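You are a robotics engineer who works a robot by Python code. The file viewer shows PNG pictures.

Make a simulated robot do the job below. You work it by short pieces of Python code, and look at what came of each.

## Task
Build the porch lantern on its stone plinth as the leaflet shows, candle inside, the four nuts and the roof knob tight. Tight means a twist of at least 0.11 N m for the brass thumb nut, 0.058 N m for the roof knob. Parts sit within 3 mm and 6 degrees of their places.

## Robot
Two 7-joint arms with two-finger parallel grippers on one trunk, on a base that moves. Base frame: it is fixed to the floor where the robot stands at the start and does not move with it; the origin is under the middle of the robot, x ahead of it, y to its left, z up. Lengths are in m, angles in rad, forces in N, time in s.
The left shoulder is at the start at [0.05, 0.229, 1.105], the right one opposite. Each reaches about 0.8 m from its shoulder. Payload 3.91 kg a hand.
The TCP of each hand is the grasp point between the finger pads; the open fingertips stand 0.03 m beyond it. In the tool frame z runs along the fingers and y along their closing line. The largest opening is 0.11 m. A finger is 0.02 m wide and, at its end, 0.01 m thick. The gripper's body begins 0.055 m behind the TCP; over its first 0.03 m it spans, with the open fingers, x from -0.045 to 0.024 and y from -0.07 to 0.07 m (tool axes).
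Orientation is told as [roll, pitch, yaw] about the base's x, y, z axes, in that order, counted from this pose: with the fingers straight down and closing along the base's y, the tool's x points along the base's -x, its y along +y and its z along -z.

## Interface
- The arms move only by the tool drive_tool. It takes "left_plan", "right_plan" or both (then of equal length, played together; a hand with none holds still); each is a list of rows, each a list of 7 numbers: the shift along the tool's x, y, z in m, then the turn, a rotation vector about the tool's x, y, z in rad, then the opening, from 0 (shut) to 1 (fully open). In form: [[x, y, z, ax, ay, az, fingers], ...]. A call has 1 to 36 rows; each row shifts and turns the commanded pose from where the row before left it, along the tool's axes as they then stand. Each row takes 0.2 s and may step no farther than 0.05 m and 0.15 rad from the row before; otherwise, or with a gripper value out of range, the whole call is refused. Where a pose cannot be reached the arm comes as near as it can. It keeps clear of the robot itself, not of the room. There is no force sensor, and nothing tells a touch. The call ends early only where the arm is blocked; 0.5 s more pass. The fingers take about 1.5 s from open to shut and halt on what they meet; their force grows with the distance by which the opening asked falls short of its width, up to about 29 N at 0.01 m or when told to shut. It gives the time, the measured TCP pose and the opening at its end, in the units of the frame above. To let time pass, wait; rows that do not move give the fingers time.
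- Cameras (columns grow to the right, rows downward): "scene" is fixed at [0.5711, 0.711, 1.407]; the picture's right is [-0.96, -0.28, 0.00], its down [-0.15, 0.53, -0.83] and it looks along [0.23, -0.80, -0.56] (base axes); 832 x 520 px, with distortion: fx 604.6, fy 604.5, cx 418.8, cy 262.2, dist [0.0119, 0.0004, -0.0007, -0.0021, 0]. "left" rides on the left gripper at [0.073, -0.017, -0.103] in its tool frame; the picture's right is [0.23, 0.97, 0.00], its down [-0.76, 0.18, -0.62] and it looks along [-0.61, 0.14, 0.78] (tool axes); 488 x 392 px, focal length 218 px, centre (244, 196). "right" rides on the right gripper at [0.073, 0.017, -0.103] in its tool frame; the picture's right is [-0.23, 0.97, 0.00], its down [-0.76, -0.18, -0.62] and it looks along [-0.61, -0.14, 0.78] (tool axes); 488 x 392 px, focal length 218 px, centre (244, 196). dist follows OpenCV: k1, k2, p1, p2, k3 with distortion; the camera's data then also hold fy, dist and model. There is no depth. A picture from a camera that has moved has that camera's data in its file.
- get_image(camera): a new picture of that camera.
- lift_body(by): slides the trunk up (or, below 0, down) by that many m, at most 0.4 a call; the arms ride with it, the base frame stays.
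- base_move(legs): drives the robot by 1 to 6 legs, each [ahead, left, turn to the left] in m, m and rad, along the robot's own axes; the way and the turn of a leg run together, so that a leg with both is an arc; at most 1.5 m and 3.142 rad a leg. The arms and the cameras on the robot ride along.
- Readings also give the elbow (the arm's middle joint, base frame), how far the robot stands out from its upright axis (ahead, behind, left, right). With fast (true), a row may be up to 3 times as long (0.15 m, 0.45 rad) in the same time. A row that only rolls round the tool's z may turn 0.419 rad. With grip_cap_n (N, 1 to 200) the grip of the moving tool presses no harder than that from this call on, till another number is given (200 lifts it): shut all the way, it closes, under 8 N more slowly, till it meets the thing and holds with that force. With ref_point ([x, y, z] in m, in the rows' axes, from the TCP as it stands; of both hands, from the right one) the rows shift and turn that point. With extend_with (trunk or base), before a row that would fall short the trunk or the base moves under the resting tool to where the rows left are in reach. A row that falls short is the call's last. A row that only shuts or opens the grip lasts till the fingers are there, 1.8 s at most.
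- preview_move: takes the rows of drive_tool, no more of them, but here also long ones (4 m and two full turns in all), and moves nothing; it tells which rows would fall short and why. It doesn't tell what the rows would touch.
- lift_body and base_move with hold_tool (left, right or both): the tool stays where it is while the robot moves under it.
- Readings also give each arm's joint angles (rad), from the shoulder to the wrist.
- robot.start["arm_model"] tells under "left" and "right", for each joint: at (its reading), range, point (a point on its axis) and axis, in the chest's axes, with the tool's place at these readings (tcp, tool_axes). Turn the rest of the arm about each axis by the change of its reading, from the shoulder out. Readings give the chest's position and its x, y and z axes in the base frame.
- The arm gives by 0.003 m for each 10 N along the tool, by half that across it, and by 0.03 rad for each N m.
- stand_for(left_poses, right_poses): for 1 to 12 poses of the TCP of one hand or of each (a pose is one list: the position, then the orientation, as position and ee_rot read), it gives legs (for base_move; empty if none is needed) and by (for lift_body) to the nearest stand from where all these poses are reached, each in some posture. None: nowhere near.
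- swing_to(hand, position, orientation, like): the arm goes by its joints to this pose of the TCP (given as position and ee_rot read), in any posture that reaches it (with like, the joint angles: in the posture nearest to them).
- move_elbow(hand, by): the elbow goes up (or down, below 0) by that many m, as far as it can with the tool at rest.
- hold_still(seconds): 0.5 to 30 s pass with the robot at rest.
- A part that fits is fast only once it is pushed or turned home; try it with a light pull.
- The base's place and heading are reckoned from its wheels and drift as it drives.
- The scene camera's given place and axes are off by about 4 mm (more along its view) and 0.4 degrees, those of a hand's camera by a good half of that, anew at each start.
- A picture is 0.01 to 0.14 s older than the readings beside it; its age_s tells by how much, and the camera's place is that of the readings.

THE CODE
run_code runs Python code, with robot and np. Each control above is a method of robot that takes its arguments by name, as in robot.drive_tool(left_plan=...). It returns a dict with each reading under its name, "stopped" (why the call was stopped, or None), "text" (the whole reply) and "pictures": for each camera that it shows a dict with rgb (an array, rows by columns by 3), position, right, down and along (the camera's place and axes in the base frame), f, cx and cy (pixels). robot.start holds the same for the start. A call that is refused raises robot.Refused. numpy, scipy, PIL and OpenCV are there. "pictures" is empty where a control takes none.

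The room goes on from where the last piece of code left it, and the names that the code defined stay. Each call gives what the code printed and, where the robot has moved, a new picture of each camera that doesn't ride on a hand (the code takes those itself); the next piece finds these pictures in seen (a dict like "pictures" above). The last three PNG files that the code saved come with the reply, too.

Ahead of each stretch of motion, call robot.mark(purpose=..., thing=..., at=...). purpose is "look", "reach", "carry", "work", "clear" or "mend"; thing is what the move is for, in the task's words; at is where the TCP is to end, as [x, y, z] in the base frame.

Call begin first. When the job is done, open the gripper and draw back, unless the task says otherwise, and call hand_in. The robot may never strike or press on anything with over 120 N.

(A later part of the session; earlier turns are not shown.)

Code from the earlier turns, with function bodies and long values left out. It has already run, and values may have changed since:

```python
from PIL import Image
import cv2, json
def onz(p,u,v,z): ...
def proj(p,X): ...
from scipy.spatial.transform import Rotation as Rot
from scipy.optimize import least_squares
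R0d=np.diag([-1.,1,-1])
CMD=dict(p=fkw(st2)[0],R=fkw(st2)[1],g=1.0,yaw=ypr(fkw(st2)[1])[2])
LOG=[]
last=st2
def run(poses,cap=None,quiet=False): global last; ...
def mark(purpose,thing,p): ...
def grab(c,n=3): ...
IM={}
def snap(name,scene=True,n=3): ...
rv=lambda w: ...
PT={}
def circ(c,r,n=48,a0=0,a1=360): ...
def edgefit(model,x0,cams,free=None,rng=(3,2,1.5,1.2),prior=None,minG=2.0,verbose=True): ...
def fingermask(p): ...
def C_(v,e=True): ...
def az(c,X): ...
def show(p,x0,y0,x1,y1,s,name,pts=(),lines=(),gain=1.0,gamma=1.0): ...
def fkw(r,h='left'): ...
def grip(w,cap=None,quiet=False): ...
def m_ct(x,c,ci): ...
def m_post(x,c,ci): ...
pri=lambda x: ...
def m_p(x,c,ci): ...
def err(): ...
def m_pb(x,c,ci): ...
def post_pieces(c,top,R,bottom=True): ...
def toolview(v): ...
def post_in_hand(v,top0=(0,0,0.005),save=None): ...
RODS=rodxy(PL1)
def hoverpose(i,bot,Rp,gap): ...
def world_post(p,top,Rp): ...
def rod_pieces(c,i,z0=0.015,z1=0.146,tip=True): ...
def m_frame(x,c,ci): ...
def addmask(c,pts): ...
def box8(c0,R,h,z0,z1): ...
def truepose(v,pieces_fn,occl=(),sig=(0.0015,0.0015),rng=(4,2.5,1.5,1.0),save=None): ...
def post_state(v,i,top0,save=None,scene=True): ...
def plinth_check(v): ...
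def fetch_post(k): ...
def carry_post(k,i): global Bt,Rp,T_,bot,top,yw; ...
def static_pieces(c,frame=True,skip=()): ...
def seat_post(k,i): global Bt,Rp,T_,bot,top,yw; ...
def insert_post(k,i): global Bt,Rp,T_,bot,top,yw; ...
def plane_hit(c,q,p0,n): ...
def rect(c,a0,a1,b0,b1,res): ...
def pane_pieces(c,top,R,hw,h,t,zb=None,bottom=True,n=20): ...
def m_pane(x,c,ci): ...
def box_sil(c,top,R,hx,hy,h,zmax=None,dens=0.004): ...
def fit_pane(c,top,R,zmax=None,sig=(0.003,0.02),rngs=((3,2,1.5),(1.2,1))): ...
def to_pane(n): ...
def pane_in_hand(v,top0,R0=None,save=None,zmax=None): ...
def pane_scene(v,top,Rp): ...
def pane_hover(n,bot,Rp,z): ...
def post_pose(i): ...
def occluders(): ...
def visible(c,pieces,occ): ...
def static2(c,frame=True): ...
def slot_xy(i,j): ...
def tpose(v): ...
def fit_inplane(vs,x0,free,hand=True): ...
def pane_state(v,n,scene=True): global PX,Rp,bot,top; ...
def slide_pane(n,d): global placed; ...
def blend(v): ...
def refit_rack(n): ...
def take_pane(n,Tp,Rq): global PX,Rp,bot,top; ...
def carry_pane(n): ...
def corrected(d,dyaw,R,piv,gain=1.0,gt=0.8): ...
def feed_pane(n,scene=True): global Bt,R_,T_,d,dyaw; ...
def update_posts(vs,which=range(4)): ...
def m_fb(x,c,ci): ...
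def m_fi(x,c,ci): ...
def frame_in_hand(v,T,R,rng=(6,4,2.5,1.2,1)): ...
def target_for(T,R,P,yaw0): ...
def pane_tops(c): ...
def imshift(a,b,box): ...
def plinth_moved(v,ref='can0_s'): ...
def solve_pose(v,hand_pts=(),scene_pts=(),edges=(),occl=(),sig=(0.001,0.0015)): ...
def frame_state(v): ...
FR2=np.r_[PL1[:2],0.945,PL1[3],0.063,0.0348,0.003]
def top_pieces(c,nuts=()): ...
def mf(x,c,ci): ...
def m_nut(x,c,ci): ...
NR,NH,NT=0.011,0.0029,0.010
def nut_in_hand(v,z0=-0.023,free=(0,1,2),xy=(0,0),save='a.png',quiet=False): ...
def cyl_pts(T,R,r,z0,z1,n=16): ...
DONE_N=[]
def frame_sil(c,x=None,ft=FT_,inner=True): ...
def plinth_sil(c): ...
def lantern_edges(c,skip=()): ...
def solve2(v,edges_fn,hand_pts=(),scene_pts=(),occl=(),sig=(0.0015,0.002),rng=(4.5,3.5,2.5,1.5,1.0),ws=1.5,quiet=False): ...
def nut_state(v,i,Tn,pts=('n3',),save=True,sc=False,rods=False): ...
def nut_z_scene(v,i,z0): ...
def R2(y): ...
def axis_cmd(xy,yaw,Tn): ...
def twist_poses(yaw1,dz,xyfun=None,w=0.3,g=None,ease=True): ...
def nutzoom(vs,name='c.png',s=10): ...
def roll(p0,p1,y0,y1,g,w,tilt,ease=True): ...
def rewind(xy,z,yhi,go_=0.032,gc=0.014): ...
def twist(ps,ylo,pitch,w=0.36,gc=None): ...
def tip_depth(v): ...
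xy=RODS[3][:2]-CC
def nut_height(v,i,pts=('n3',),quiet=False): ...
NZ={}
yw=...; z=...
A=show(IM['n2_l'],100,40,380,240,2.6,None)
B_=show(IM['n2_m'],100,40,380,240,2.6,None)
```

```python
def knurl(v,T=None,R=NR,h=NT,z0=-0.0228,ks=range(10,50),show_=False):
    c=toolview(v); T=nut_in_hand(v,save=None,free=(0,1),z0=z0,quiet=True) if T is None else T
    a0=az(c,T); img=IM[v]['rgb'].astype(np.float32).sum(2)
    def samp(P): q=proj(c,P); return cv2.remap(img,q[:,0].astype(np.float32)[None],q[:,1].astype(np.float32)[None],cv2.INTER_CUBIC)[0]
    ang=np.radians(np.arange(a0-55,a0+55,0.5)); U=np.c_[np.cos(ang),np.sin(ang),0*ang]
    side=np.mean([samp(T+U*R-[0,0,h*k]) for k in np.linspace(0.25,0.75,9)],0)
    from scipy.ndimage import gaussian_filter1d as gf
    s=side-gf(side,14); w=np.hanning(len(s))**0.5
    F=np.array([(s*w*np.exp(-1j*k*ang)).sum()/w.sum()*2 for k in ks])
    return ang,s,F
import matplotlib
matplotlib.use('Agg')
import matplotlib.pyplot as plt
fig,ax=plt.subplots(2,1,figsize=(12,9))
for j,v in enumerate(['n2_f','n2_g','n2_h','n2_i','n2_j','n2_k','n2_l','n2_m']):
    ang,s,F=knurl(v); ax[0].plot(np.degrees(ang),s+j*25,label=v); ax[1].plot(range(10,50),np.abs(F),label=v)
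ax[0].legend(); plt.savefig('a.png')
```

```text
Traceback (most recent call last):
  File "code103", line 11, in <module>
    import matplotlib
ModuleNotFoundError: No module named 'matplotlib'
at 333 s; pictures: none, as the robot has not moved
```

```python
rows=[]
for j,v in enumerate(['n2_f','n2_g','n2_h','n2_i','n2_j','n2_k','n2_l','n2_m']):
    ang,s,F=knurl(v); k=np.abs(F).argmax()
    print(v,'peak',10+k,'amp %.1f'%np.abs(F[k]),'|',' '.join('%d:%.1f@%d'%(kk,np.abs(F[kk-10]),np.degrees(np.angle(F[kk-10]))) for kk in(16,20,24,28,30,32,36,40)))
    rows.append(np.tile(np.clip(128+s*5,0,255)[None],(12,1))); rows.append(np.zeros((2,len(s))))
Image.fromarray(cv2.resize(np.vstack(rows).astype(np.uint8),None,fx=5,fy=5,interpolation=cv2.INTER_NEAREST)).save('a.png')
out=[show(IM[v],222,138,262,184,16,None,gamma=0.7) for v in('n2_i','n2_m')]; Image.fromarray(np.hstack(out)).save('b.png')
c=C_('n2_a'); q=proj(c,PT['n3']); show(c,q[0]-40,q[1]-30,q[0]+18,q[1]+30,14,'c.png')
```

```text
n2_f peak 23 amp 4.7 | 16:1.9@52 20:2.2@-148 24:4.6@133 28:0.7@109 30:0.9@11 32:2.2@5 36:1.4@-55 40:0.2@129
n2_g peak 24 amp 4.8 | 16:1.6@64 20:2.3@-135 24:4.8@140 28:1.2@102 30:1.1@27 32:1.8@15 36:1.0@-61 40:0.6@176
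n2_h peak 23 amp 4.5 | 16:2.5@35 20:3.1@-121 24:4.2@123 28:1.4@118 30:1.3@57 32:1.8@15 36:0.6@-73 40:0.5@127
n2_i peak 21 amp 5.2 | 16:0.5@11 20:5.0@-169 24:4.1@87 28:2.1@127 30:1.4@125 32:1.0@171 36:1.7@78 40:0.5@-8
n2_j peak 24 amp 8.2 | 16:1.3@7 20:5.2@-155 24:8.2@73 28:2.4@-12 30:1.8@-93 32:1.9@-101 36:0.3@161 40:0.0@157
n2_k peak 19 amp 7.0 | 16:2.3@124 20:6.1@0 24:6.0@-153 28:3.1@-120 30:2.3@-155 32:2.4@119 36:2.0@81 40:1.2@-62
n2_l peak 18 amp 4.0 | 16:3.4@-108 20:2.7@126 24:3.1@-78 28:3.2@176 30:1.0@172 32:1.4@-70 36:1.6@-106 40:1.3@155
n2_m peak 27 amp 5.9 | 16:0.2@17 20:4.8@-3 24:2.4@16 28:5.7@-4 30:3.7@-55 32:1.9@-129 36:2.3@-51 40:2.7@-125
at 333 s; pictures: a.png, b.png, c.png
```

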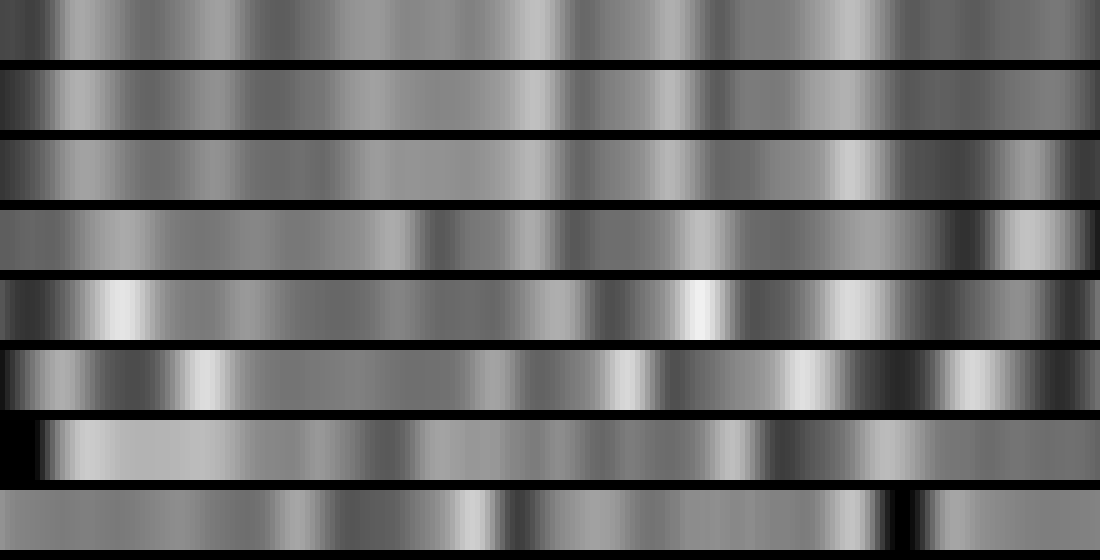

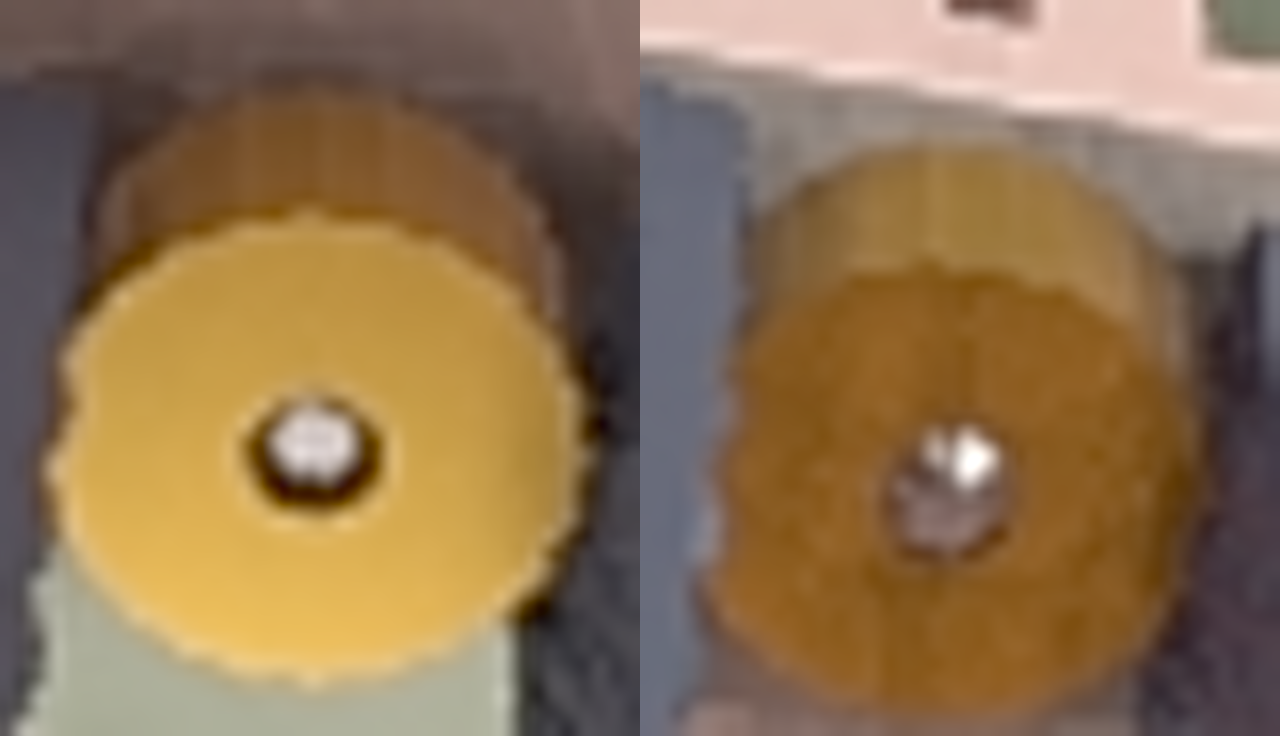

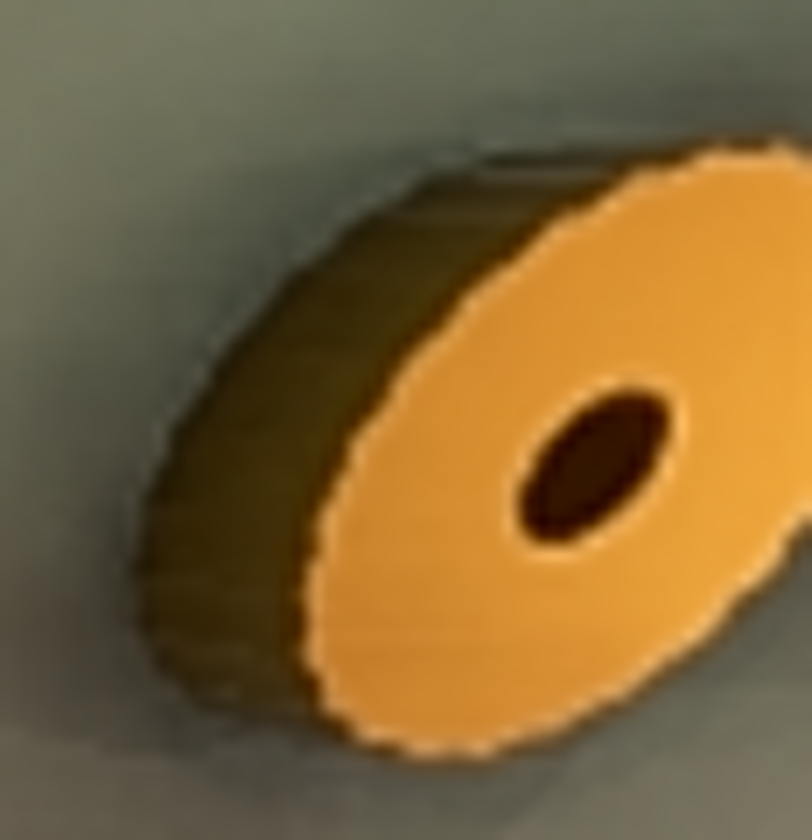

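```python
run(twist([],-16,0.0,w=0.04))
snap('n2_n'); nut_height('n2_n',3)
def ribs(vs,name='a.png',**kw):
    rows=[]; S=[]
    for v in vs:
        ang,s,F=knurl(v,**kw); S.append(s); print(v,'24: %.1f@%d'%(np.abs(F[14]),np.degrees(np.angle(F[14]))),'grip',IM[v]['grip'])
        rows.append(np.tile(np.clip(128+s*5,0,255)[None],(14,1))); rows.append(np.zeros((2,len(s))))
    for a,b in zip(S[:-1],S[1:]):
        sh=np.arange(-20,21); cc=[np.corrcoef(a[25:-25],np.roll(b,-k)[25:-25])[0,1] for k in sh]; print(' shift deg %.1f corr %.2f (at 0: %.2f)'%(sh[np.argmax(cc)]*0.5,max(cc),cc[20]))
    A=cv2.resize(np.vstack(rows).astype(np.uint8),None,fx=5,fy=5,interpolation=cv2.INTER_NEAREST)
    Z=np.hstack([show(IM[v],222,138,262,184,12,None,gamma=0.7) for v in vs]); W=max(A.shape[1],Z.shape[1])
    pad=lambda k:np.pad(k,((0,0),(0,W-k.shape[1]),(0,0)))
    Image.fromarray(np.vstack([pad(np.dstack([A]*3)),pad(Z)])).save(name)
ribs(['n2_m','n2_n'])
```

```text
t333.9 cmd [0.9317 0.4218 0.9805] yaw -16.0 | fk-cmd mm [-1.   1.1 -2.7] rot [ 0.13 -0.01 -0.08] | read-cmd [-1.3  0.4 -3.9] | grip 0.0195 zc 1.23 q [ 1.32  1.87 -1.62  1.49 -1.47  1.29 -2.96]
n2_n nut top 955.00 mm xy [ 0.01 -0.52] hand-nut 21.9 yaw true-cmd -0.19 tcp true-cmd [-2.5  0.9 -3.6]
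n2_m 24: 2.4@16 grip 0.0195
n2_n 24: 5.6@0 grip 0.0195
 shift deg 10.0 corr 0.55 (at 0: -0.12)
at 334 s; pictures: scene, a.png
```

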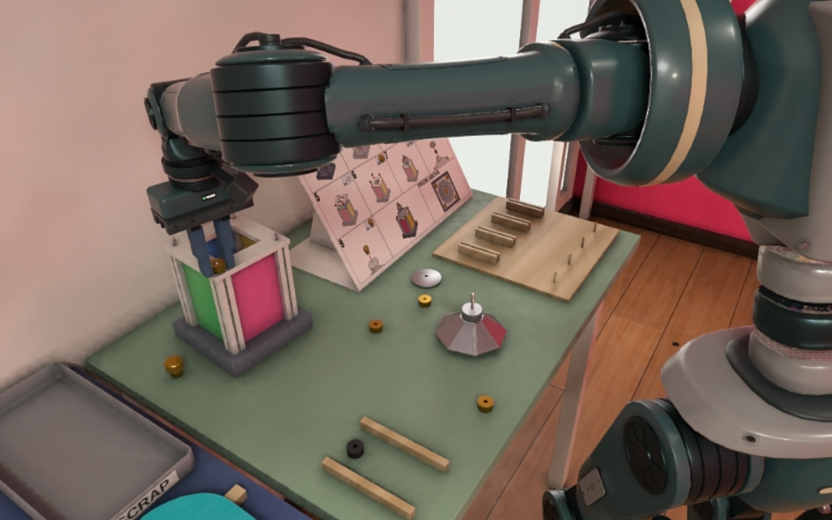

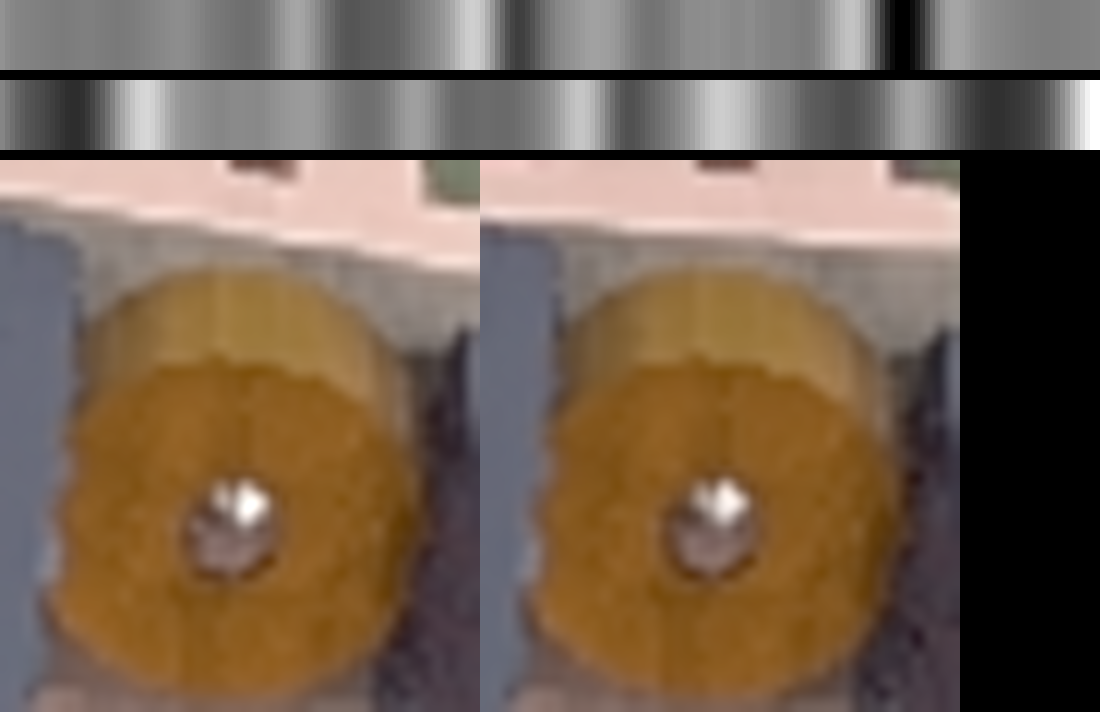

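```python
for v in('n2_l','n2_m','n2_n'): print(nut_in_hand(v,save=None,free=(0,1),z0=-0.0215,xy=(0.0012,0.0003))*1000)
Tc=nut_in_hand('n2_n',save='b.png',free=(0,1),z0=-0.0215,xy=(0.0012,0.0003))
ribs(['n2_m','n2_n'],T=Tc)
D=IM['n2_n']['rgb'].astype(float)-IM['n2_m']['rgb'].astype(float)
Image.fromarray(cv2.resize(np.clip(128+D[138:184,218:266]*5,0,255).astype(np.uint8),None,fx=16,fy=16,interpolation=cv2.INTER_CUBIC)).save('c.png')
```

```text
fit [ 0.0014  0.0003 -0.0215  0.011   0.0029  0.01  ] n,med [(42, 0.15)]
[  1.3618   0.3164 -21.5   ]
fit [ 0.0015  0.0002 -0.0215  0.011   0.0029  0.01  ] n,med [(37, 0.15)]
[  1.4783   0.2244 -21.5   ]
fit [ 0.0015  0.0002 -0.0215  0.011   0.0029  0.01  ] n,med [(36, 0.17)]
[  1.4973   0.1895 -21.5   ]
fit [ 0.0015  0.0002 -0.0215  0.011   0.0029  0.01  ] n,med [(36, 0.17)]
n2_m 24: 5.7@-7 grip 0.0195
n2_n 24: 5.5@-7 grip 0.0195
 shift deg 0.0 corr 0.99 (at 0: 0.99)
at 334 s; pictures: b.png, a.png, c.png
```

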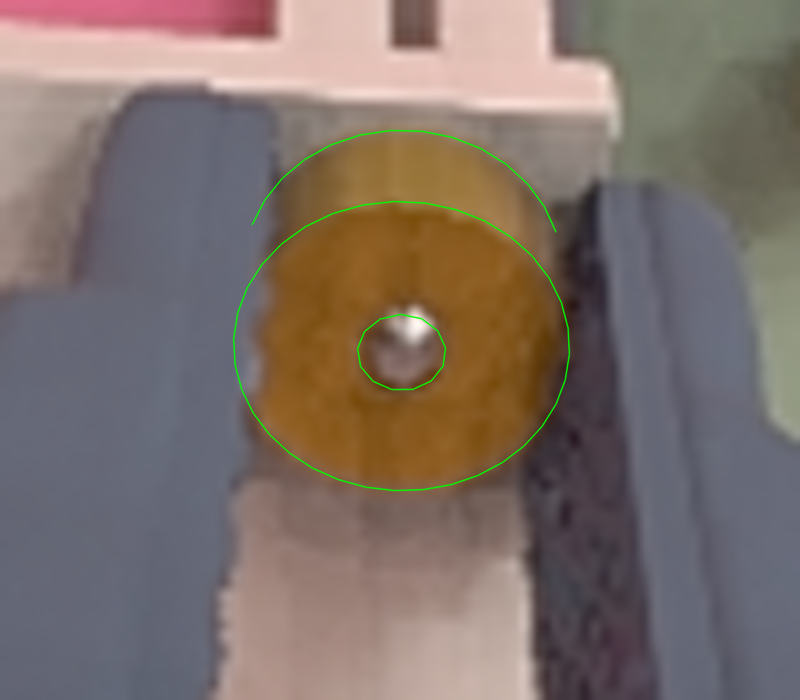

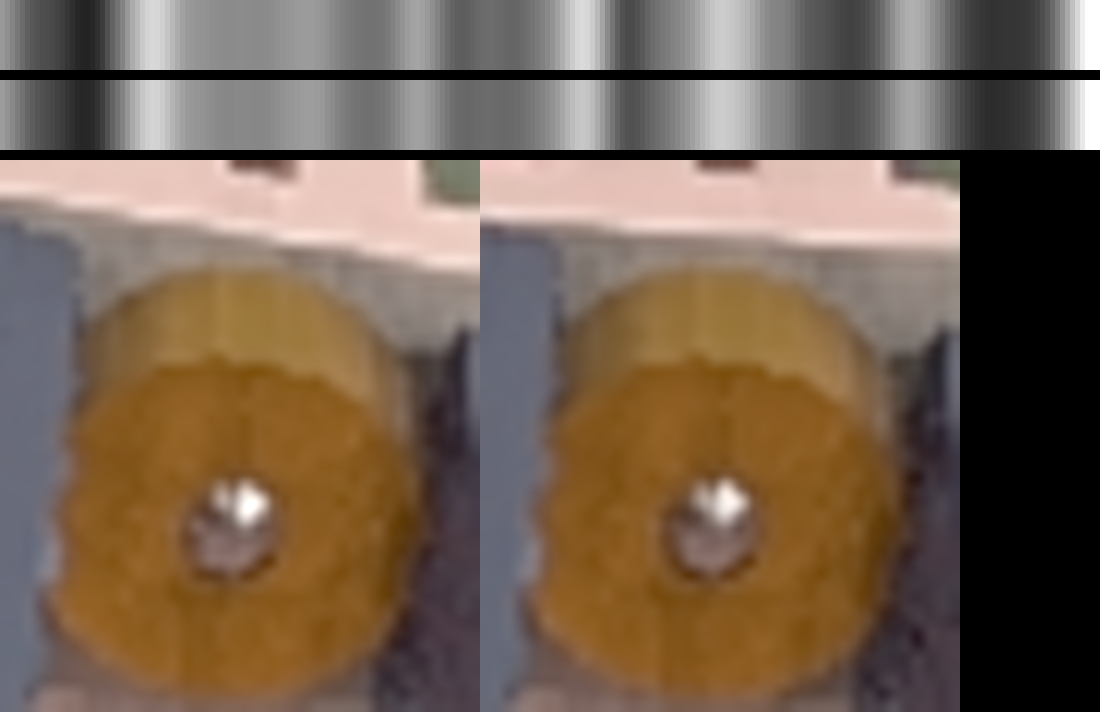

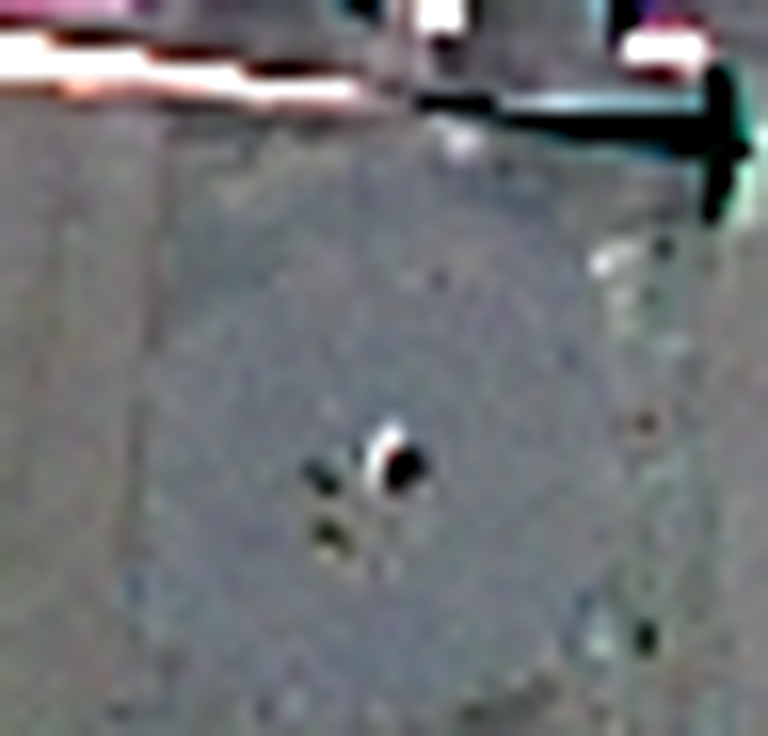

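```python
def piece(name,dy,i,w=0.25,prev=None):
    run(twist([],CMD['yaw']-dy,0.0008,w=w),quiet=True); snap(name,scene=False)
    ang,s,F=knurl(name,T=Tc); r=last
    p,R=fkw(r); e=np.degrees(Rot.from_matrix(R@CMD['R'].T).as_rotvec())
    yr=(np.degrees(r['left_ee_rot'][2])+16.6-CMD['yaw']+180)%360-180
    print(name,'yaw %.0f'%CMD['yaw'],'grip',r['left_grip_width'],'fk yaw lag %.2f read lag %.2f'%(e[2],yr),'rib %.1f@%d'%(np.abs(F[14]),np.degrees(np.angle(F[14]))))
    return e[2],r['left_grip_width']
run(rewind(xy,0.9806,312)); snap('n2_o',scene=False)
Tc=nut_in_hand('n2_o',save=None,free=(0,1),z0=-0.022,xy=(0.0012,0.0003)); ang,s,F=knurl('n2_o',T=Tc); print('rib',np.abs(F[14]),np.degrees(np.angle(F[14])))
g0=last['left_grip_width']; names=['n2_o']
for k in range(3):
    nm='n2_p%d'%k; lag,g=piece(nm,60,3); names.append(nm)
    if lag>0.3 or abs(g-g0)>0.0004: break
ribs(names,T=Tc)
```

```text
t338.2 cmd [0.9317 0.4218 0.9806] yaw 312.0 | fk-cmd mm [-0.  -0.3 -4.1] rot [ 0.1  -0.09 -0.03] | read-cmd [-1.3  0.7 -3.5] | grip 0.0207 zc 1.23 q [ 1.13  1.87 -1.49  1.49 -1.41  1.25  2.76]
fit [ 0.0017  0.0002 -0.022   0.011   0.0029  0.01  ] n,med [(41, 0.19)]
rib 6.880434458311389 -77.42572970678172
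n2_p0 yaw 252 grip 0.0197 fk yaw lag 0.09 read lag -0.02 rib 6.0@-9
n2_o 24: 6.9@-77 grip 0.0207
n2_p0 24: 6.0@-9 grip 0.0197
 shift deg -3.5 corr 0.74 (at 0: 0.16)
at 340 s; pictures: scene, a.png
```

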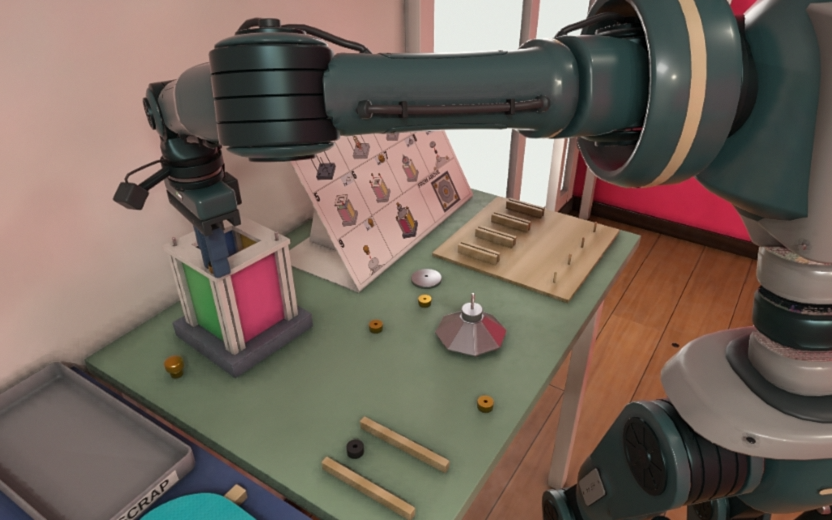

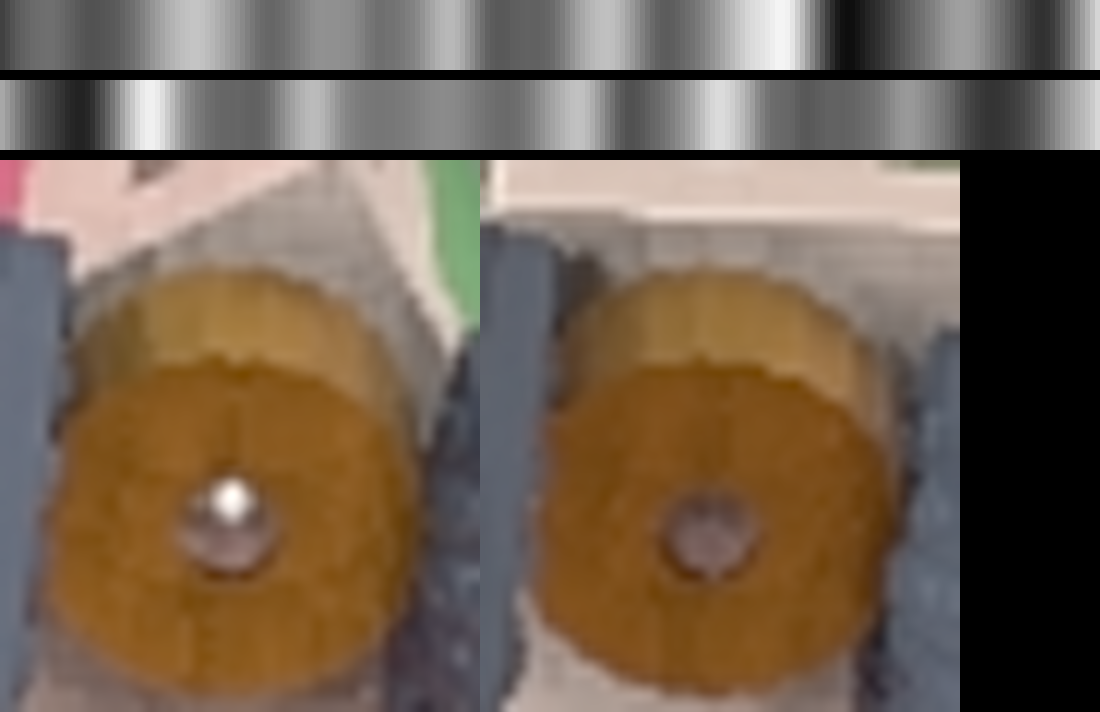

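```python
g0=last['left_grip_width']; names=['n2_p0']
for k in range(1,6):
    nm='n2_p%d'%k; lag,g=piece(nm,40,3); names.append(nm); nut_height(nm,3)
    ph=np.degrees(np.angle(knurl(nm,T=Tc)[2][14]))
    if lag>0.45 or abs(g-g0)>0.0003 or abs(ph+9)>35: break
ribs(names[-3:],T=Tc)
```

```text
n2_p1 yaw 212 grip 0.0197 fk yaw lag 0.14 read lag 0.22 rib 4.8@-22
n2_p1 nut top 956.42 mm xy [ 0.02 -0.05] hand-nut 21.3 yaw true-cmd 0.09 tcp true-cmd [ 0.4  1.9 -2.7]
n2_p2 yaw 172 grip 0.0197 fk yaw lag -0.04 read lag 0.04 rib 3.4@23
n2_p2 nut top 956.27 mm xy [-0.01 -0.35] hand-nut 21.4 yaw true-cmd -0.18 tcp true-cmd [ 0.6  0.7 -2.7]
n2_p3 yaw 132 grip 0.0197 fk yaw lag -0.34 read lag -0.29 rib 3.1@11
n2_p3 nut top 955.64 mm xy [-0.02 -0.03] hand-nut 21.7 yaw true-cmd -0.42 tcp true-cmd [-0.1 -0.3 -2.9]
n2_p4 yaw 92 grip 0.0197 fk yaw lag 0.18 read lag 0.12 rib 3.6@28
n2_p4 nut top 955.34 mm xy [-0.43  0.  ] hand-nut 22.0 yaw true-cmd -0.08 tcp true-cmd [-1.  -0.6 -2.8]
n2_p2 24: 3.4@23 grip 0.0197
n2_p3 24: 3.1@11 grip 0.0197
n2_p4 24: 3.6@28 grip 0.0197
 shift deg 0.5 corr 0.92 (at 0: 0.91)
 shift deg 0.0 corr 0.95 (at 0: 0.95)
at 344 s; pictures: scene, a.png
```

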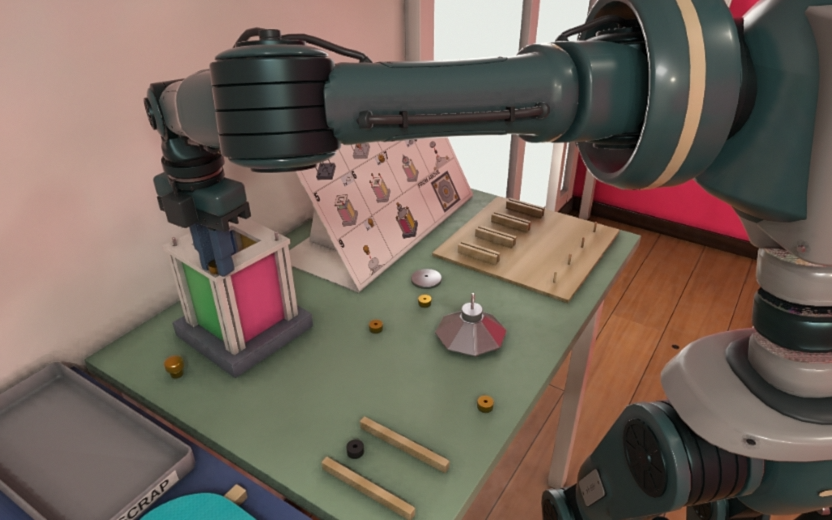

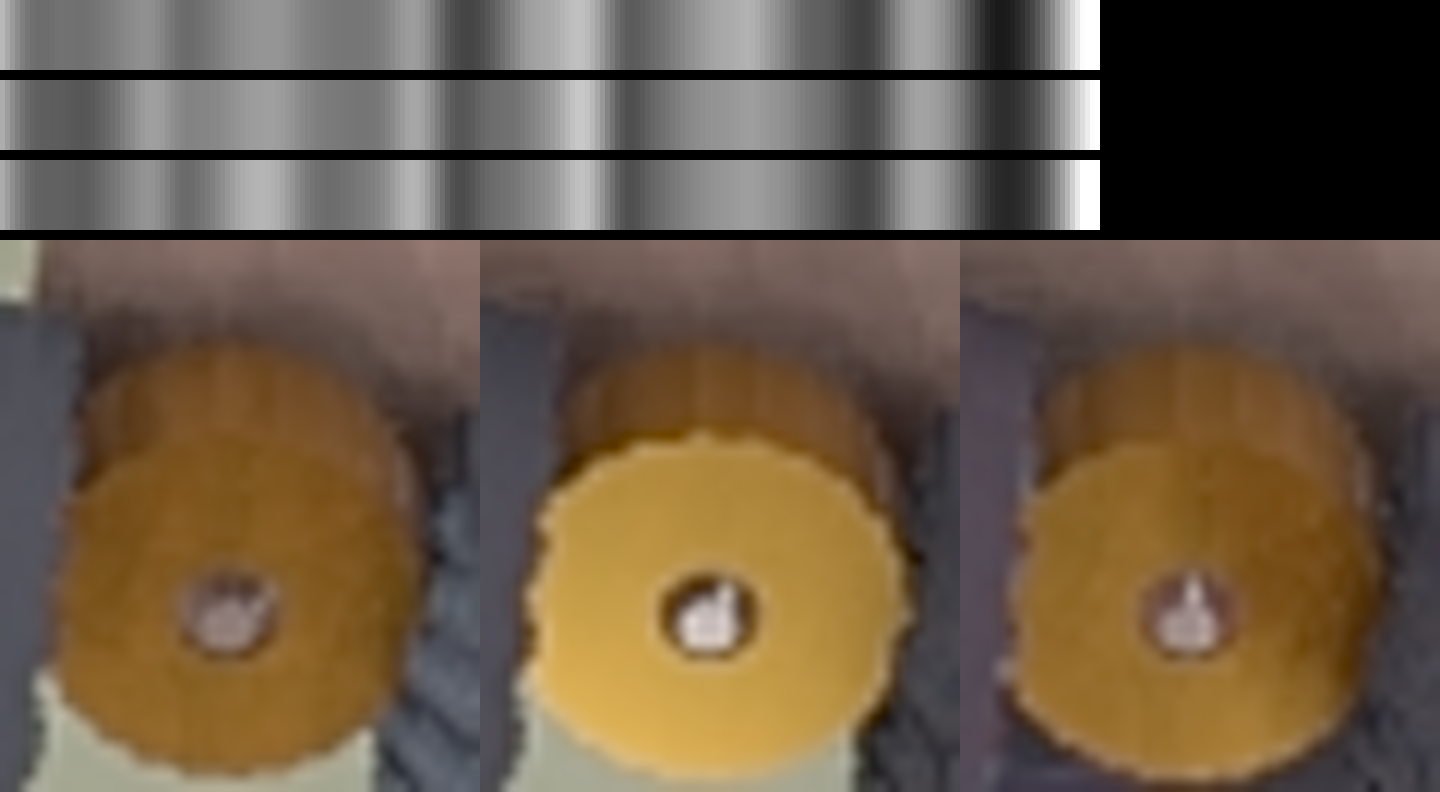

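```python
names=['n2_p4']
for k in range(5,7):
    nm='n2_p%d'%k; lag,g=piece(nm,52,3); names.append(nm); nut_height(nm,3)
    if lag>0.45 or abs(g-g0)>0.0003: break
ribs(names[-3:],T=Tc)
```

```text
n2_p5 yaw 40 grip 0.0212 fk yaw lag 0.05 read lag -0.02 rib 7.3@-120
n2_p5 nut top 954.37 mm xy [-0.01  0.01] hand-nut 24.3 yaw true-cmd -0.02 tcp true-cmd [-1.7  0.1 -1.3]
n2_p4 24: 3.6@28 grip 0.0197
n2_p5 24: 7.3@-120 grip 0.0212
 shift deg 7.0 corr 0.90 (at 0: -0.46)
at 345 s; pictures: scene, a.png
```

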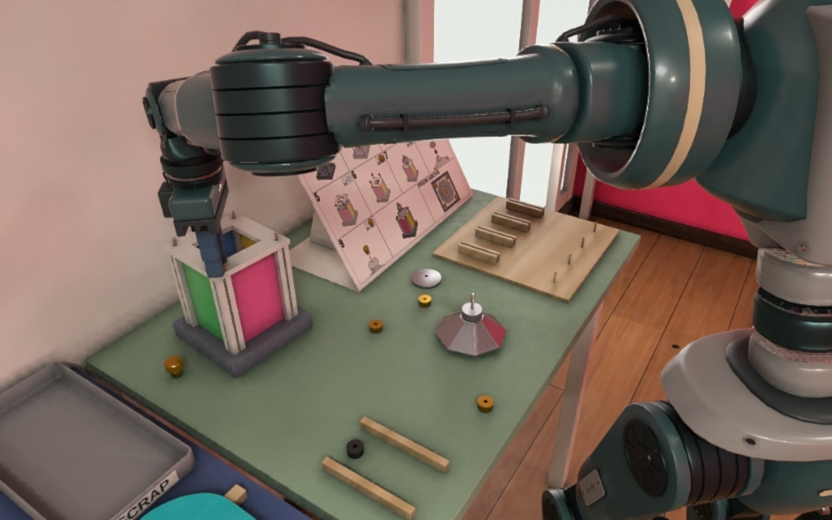

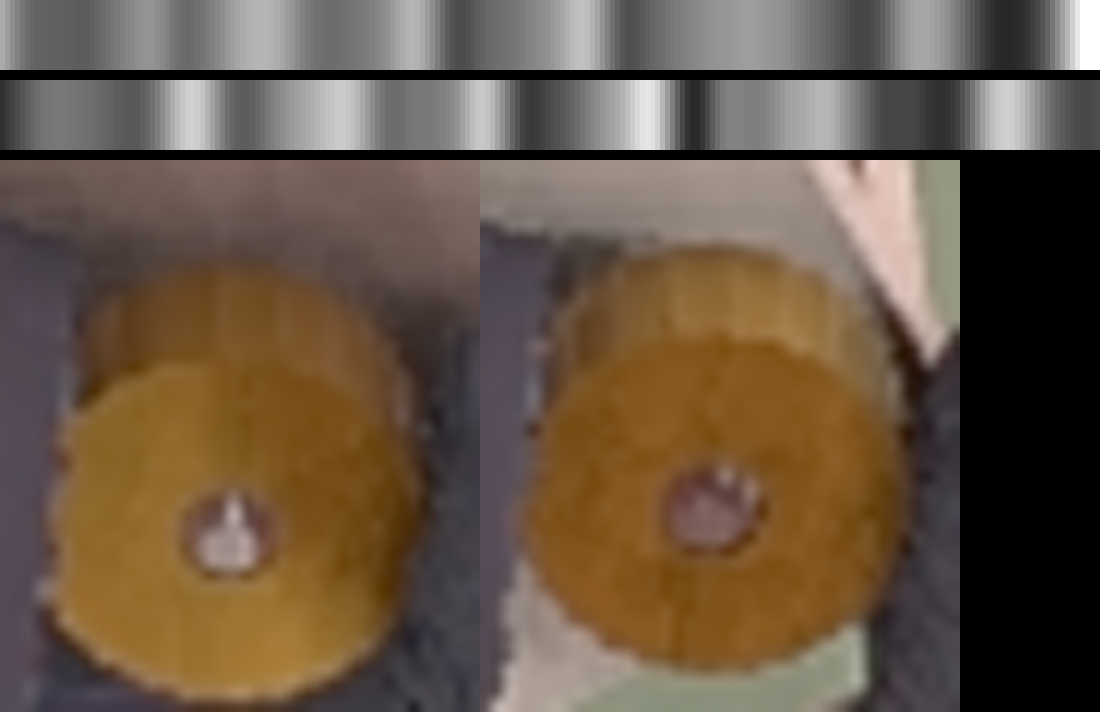

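```python
lag,g=piece('n2_p6',29,3,w=0.12); nut_height('n2_p6',3)
ribs(['n2_p4','n2_p5','n2_p6'],T=Tc)
print(last['left_joint angles'],last['left_ee_rot'])
```

```text
n2_p6 yaw 11 grip 0.0202 fk yaw lag 0.31 read lag 0.50 rib 8.3@-121
n2_p6 nut top 955.06 mm xy [ 0.02 -0.36] hand-nut 23.8 yaw true-cmd 0.21 tcp true-cmd [-1.9  0.6 -1.1]
n2_p4 24: 3.6@28 grip 0.0197
n2_p5 24: 7.3@-120 grip 0.0212
n2_p6 24: 8.3@-121 grip 0.0202
 shift deg 7.0 corr 0.90 (at 0: -0.46)
 shift deg -0.5 corr 0.82 (at 0: 0.81)
[1.306, 1.871, -1.595, 1.491, -1.463, 1.306, -2.48] [-0.001, 0.007, -0.089]
at 346 s; pictures: scene, a.png
```

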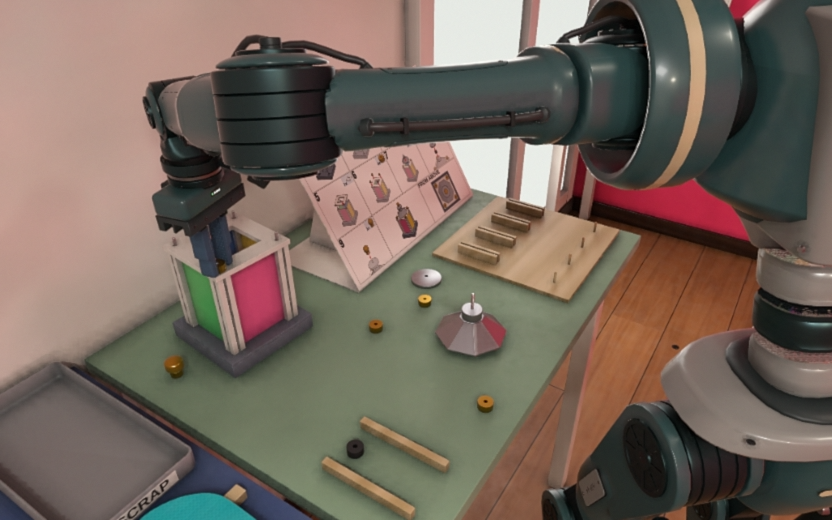

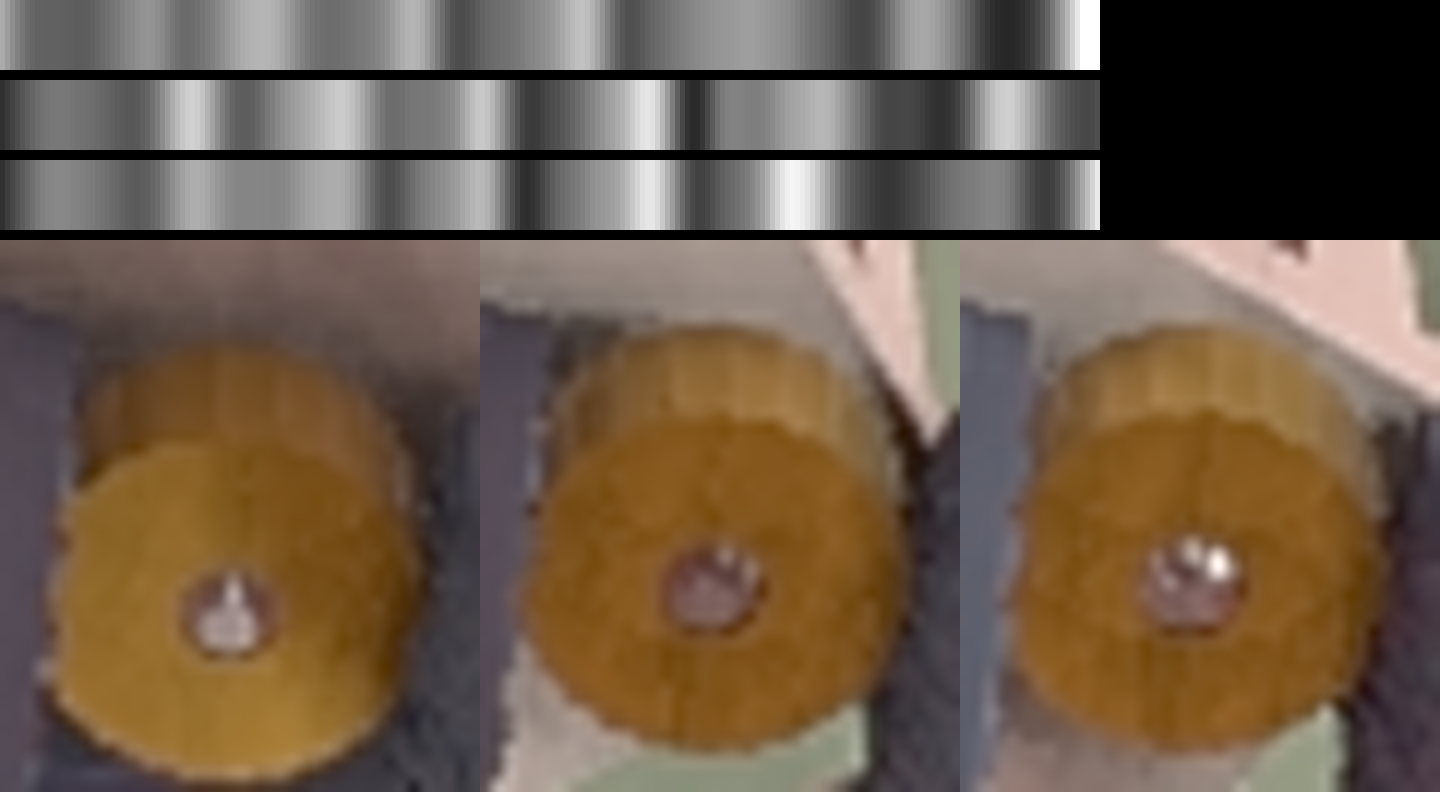

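```python
mark('clear','brass thumb nut',[0.92,0.41,1.01])
q0=np.array(last['left_joint angles']); y0=last['left_ee_rot'][2]
grip(0.036); snap('n2_q')
print(np.array(last['left_joint angles'])-q0,last['left_ee_rot'][2]-y0)
def springback(a,b,boxes=None):
    """camera rotation between two hand pictures from tracked corners of the static scene"""
    ga=cv2.cvtColor(np.clip(IM[a]['rgb'],0,255).astype(np.uint8),cv2.COLOR_RGB2GRAY); gb=cv2.cvtColor(np.clip(IM[b]['rgb'],0,255).astype(np.uint8),cv2.COLOR_RGB2GRAY)
    m=~(cv2.dilate((fingermask(IM[a])|fingermask(IM[b])).astype(np.uint8),np.ones((21,21)))>0); m[120:200,205:280]=False
    P=cv2.goodFeaturesToTrack(ga,150,0.01,6,mask=m.astype(np.uint8)); Q,st,er=cv2.calcOpticalFlowPyrLK(ga,gb,P,None,winSize=(13,13),maxLevel=1,criteria=(3,50,1e-4))
    P=P[st[:,0]>0,0]; Q=Q[st[:,0]>0,0]; blend(a); c=C_(a); tp,Rw=tpose(a)
    def depth_pt(p):
        X=onz(c,p[0],p[1],FR2[2]); l=R2(-np.degrees(FR2[3]))@(X[:2]-FR2[:2])
        return X if (np.abs(l).max()<0.066 and np.abs(l).max()>0.032) else onz(c,p[0],p[1],0.80)
    X=np.array([depth_pt(p) for p in P])
    f=lambda e:np.r_[(proj(c,(X-tp-e[:3])@rv(e[3:])+tp)-Q).ravel(),e[:3]/0.0005*0.05,e[3:5]/0.002*0.05]
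    s=least_squares(f,np.zeros(6),x_scale=1e-3,loss='cauchy',f_scale=0.1)
    print('n',len(P),'res %.2f'%np.median(np.abs(s.fun[:-5])),'shift mm',np.round(s.x[:3]*1000,2),'rot deg',np.round(np.degrees(s.x[3:]),3),'-> twist %.2f N m'%(-s.x[5]/0.03)); return s.x
springback('n2_p6','n2_q'); nut_height('n2_q',3)
show(C_('n2_q'),100,60,380,240,4,'a.png')
```

```text
t347.4 cmd [0.9317 0.4218 0.9799] yaw 11.0 | fk-cmd mm [-2.3  1.2 -2.1] rot [-0.16  0.11  0.46] | read-cmd [-0.7  0.1 -2.2] | grip 0.0364 zc 1.23 q [ 1.3   1.87 -1.6   1.49 -1.46  1.3  -2.48]
[-0.002  0.    -0.002 -0.002  0.002 -0.004  0.   ] 0.0
n 150 res 0.15 shift mm [ 0.15 -0.04 -1.18] rot deg [ 0.026  0.035 -0.047] -> twist 0.03 N m
n2_q nut top 954.94 mm xy [ 0.02 -0.36] hand-nut 22.9 yaw true-cmd 0.20 tcp true-cmd [-1.9  0.7 -2.1]
at 347 s; pictures: scene, a.png
```

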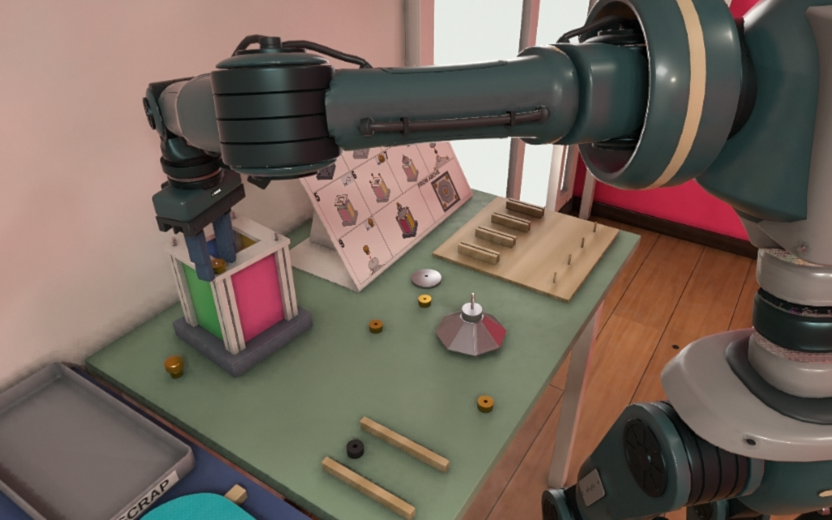

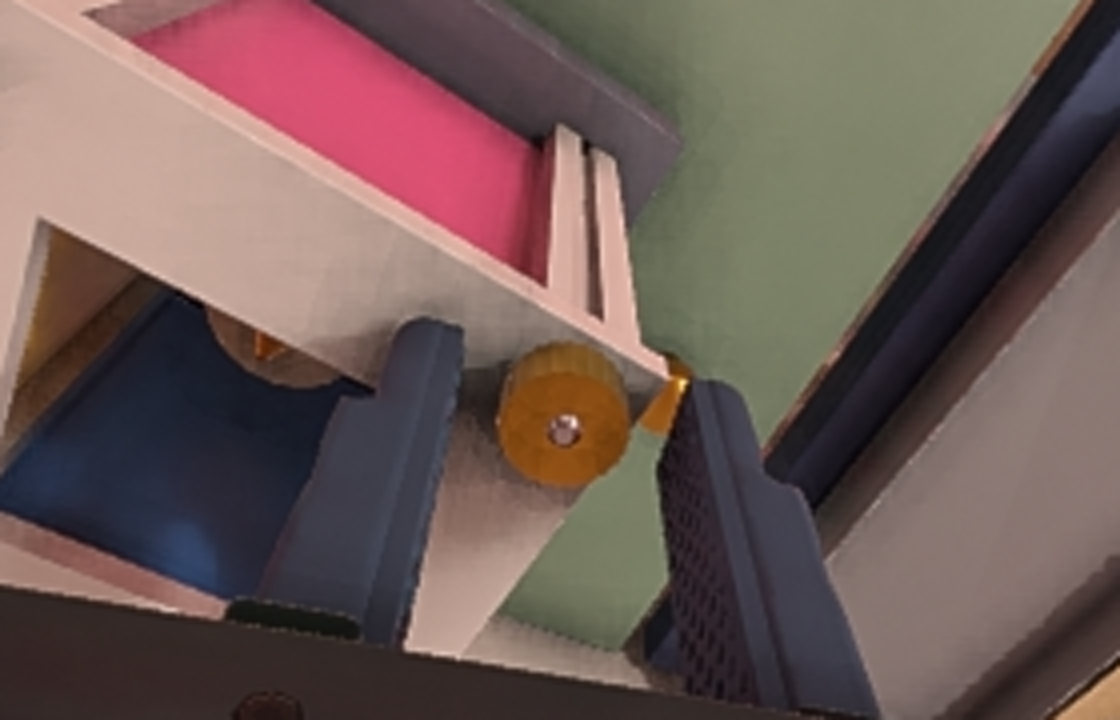

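```python
mark('work','brass thumb nut',[RODS[3][0],RODS[3][1],0.978])
grip(0.011); snap('n2_r',scene=False)
Tc=nut_in_hand('n2_r',save=None,free=(0,1),z0=-0.0228,xy=(0.0012,0.0003))
lag,g=piece('n2_s',22,3,w=0.12); nut_height('n2_s',3)
ribs(['n2_p6','n2_r','n2_s'],T=Tc)
IM['n2_s_s']=grab('scene',3)
print([np.round(imshift(IM['n2_m_s'],IM['n2_s_s'],box),2) for box in((168,312,196,342),(222,352,252,380),(292,304,318,332),(258,222,296,252))])
```

```text
t348.2 cmd [0.9317 0.4218 0.9799] yaw 11.0 | fk-cmd mm [-1.9  1.  -2.1] rot [-0.21  0.01  0.46] | read-cmd [-0.7  0.1 -2.3] | grip 0.0201 zc 1.23 q [ 1.3   1.87 -1.6   1.49 -1.46  1.3  -2.48]
fit [ 0.0012  0.0001 -0.0228  0.011   0.0029  0.01  ] n,med [(40, 0.24)]
n2_s yaw -11 grip 0.0208 fk yaw lag 0.37 read lag 0.33 rib 7.5@121
Traceback (most recent call last):
  File "code112", line 4, in <module>
    lag,g=piece('n2_s',22,3,w=0.12); nut_height('n2_s',3)
                                     ~~~~~~~~~~^^^^^^^^^^
  File "code100", line 7, in nut_height
    if 8<q[0]<480 and 8<q[1]<230 and not c['mask'][int(q[1]),int(q[0])]: hp.append((PT[k],3.5))
                                         ~^^^^^^^^
KeyError: 'mask'
at 349 s; pictures: scene
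```

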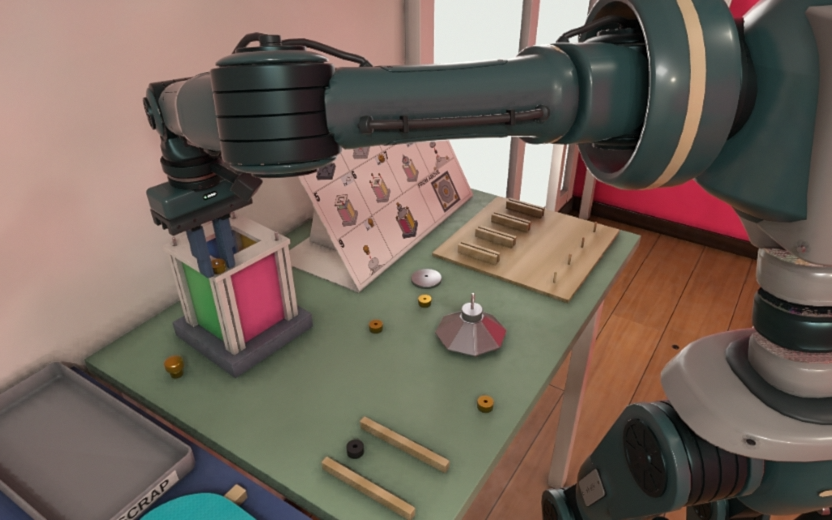

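```python
IM['n2_t']=IM.pop('n2_s'); nut_height('n2_t',3)
ribs(['n2_p6','n2_r','n2_t'],T=Tc)
IM['n2_t_s']=grab('scene',3)
print([np.round(imshift(IM['n2_m_s'],IM['n2_t_s'],box),2) for box in((168,312,196,342),(222,352,252,380),(292,304,318,332),(258,222,296,252))])
```

```text
n2_t nut top 954.91 mm xy [ 0.01 -0.46] hand-nut 22.8 yaw true-cmd 0.20 tcp true-cmd [-1.9  0.9 -2.2]
n2_p6 24: 11.5@-129 grip 0.0202
n2_r 24: 11.0@-130 grip 0.0201
n2_t 24: 7.5@121 grip 0.0208
 shift deg 0.0 corr 0.98 (at 0: 0.98)
 shift deg 4.0 corr 0.84 (at 0: -0.09)
[array([-0.01,  0.12], dtype=float32), array([-0.05,  0.1 ], dtype=float32), array([0.05, 0.05], dtype=float32), array([0.02, 0.05], dtype=float32)]
at 349 s; pictures: a.png
```

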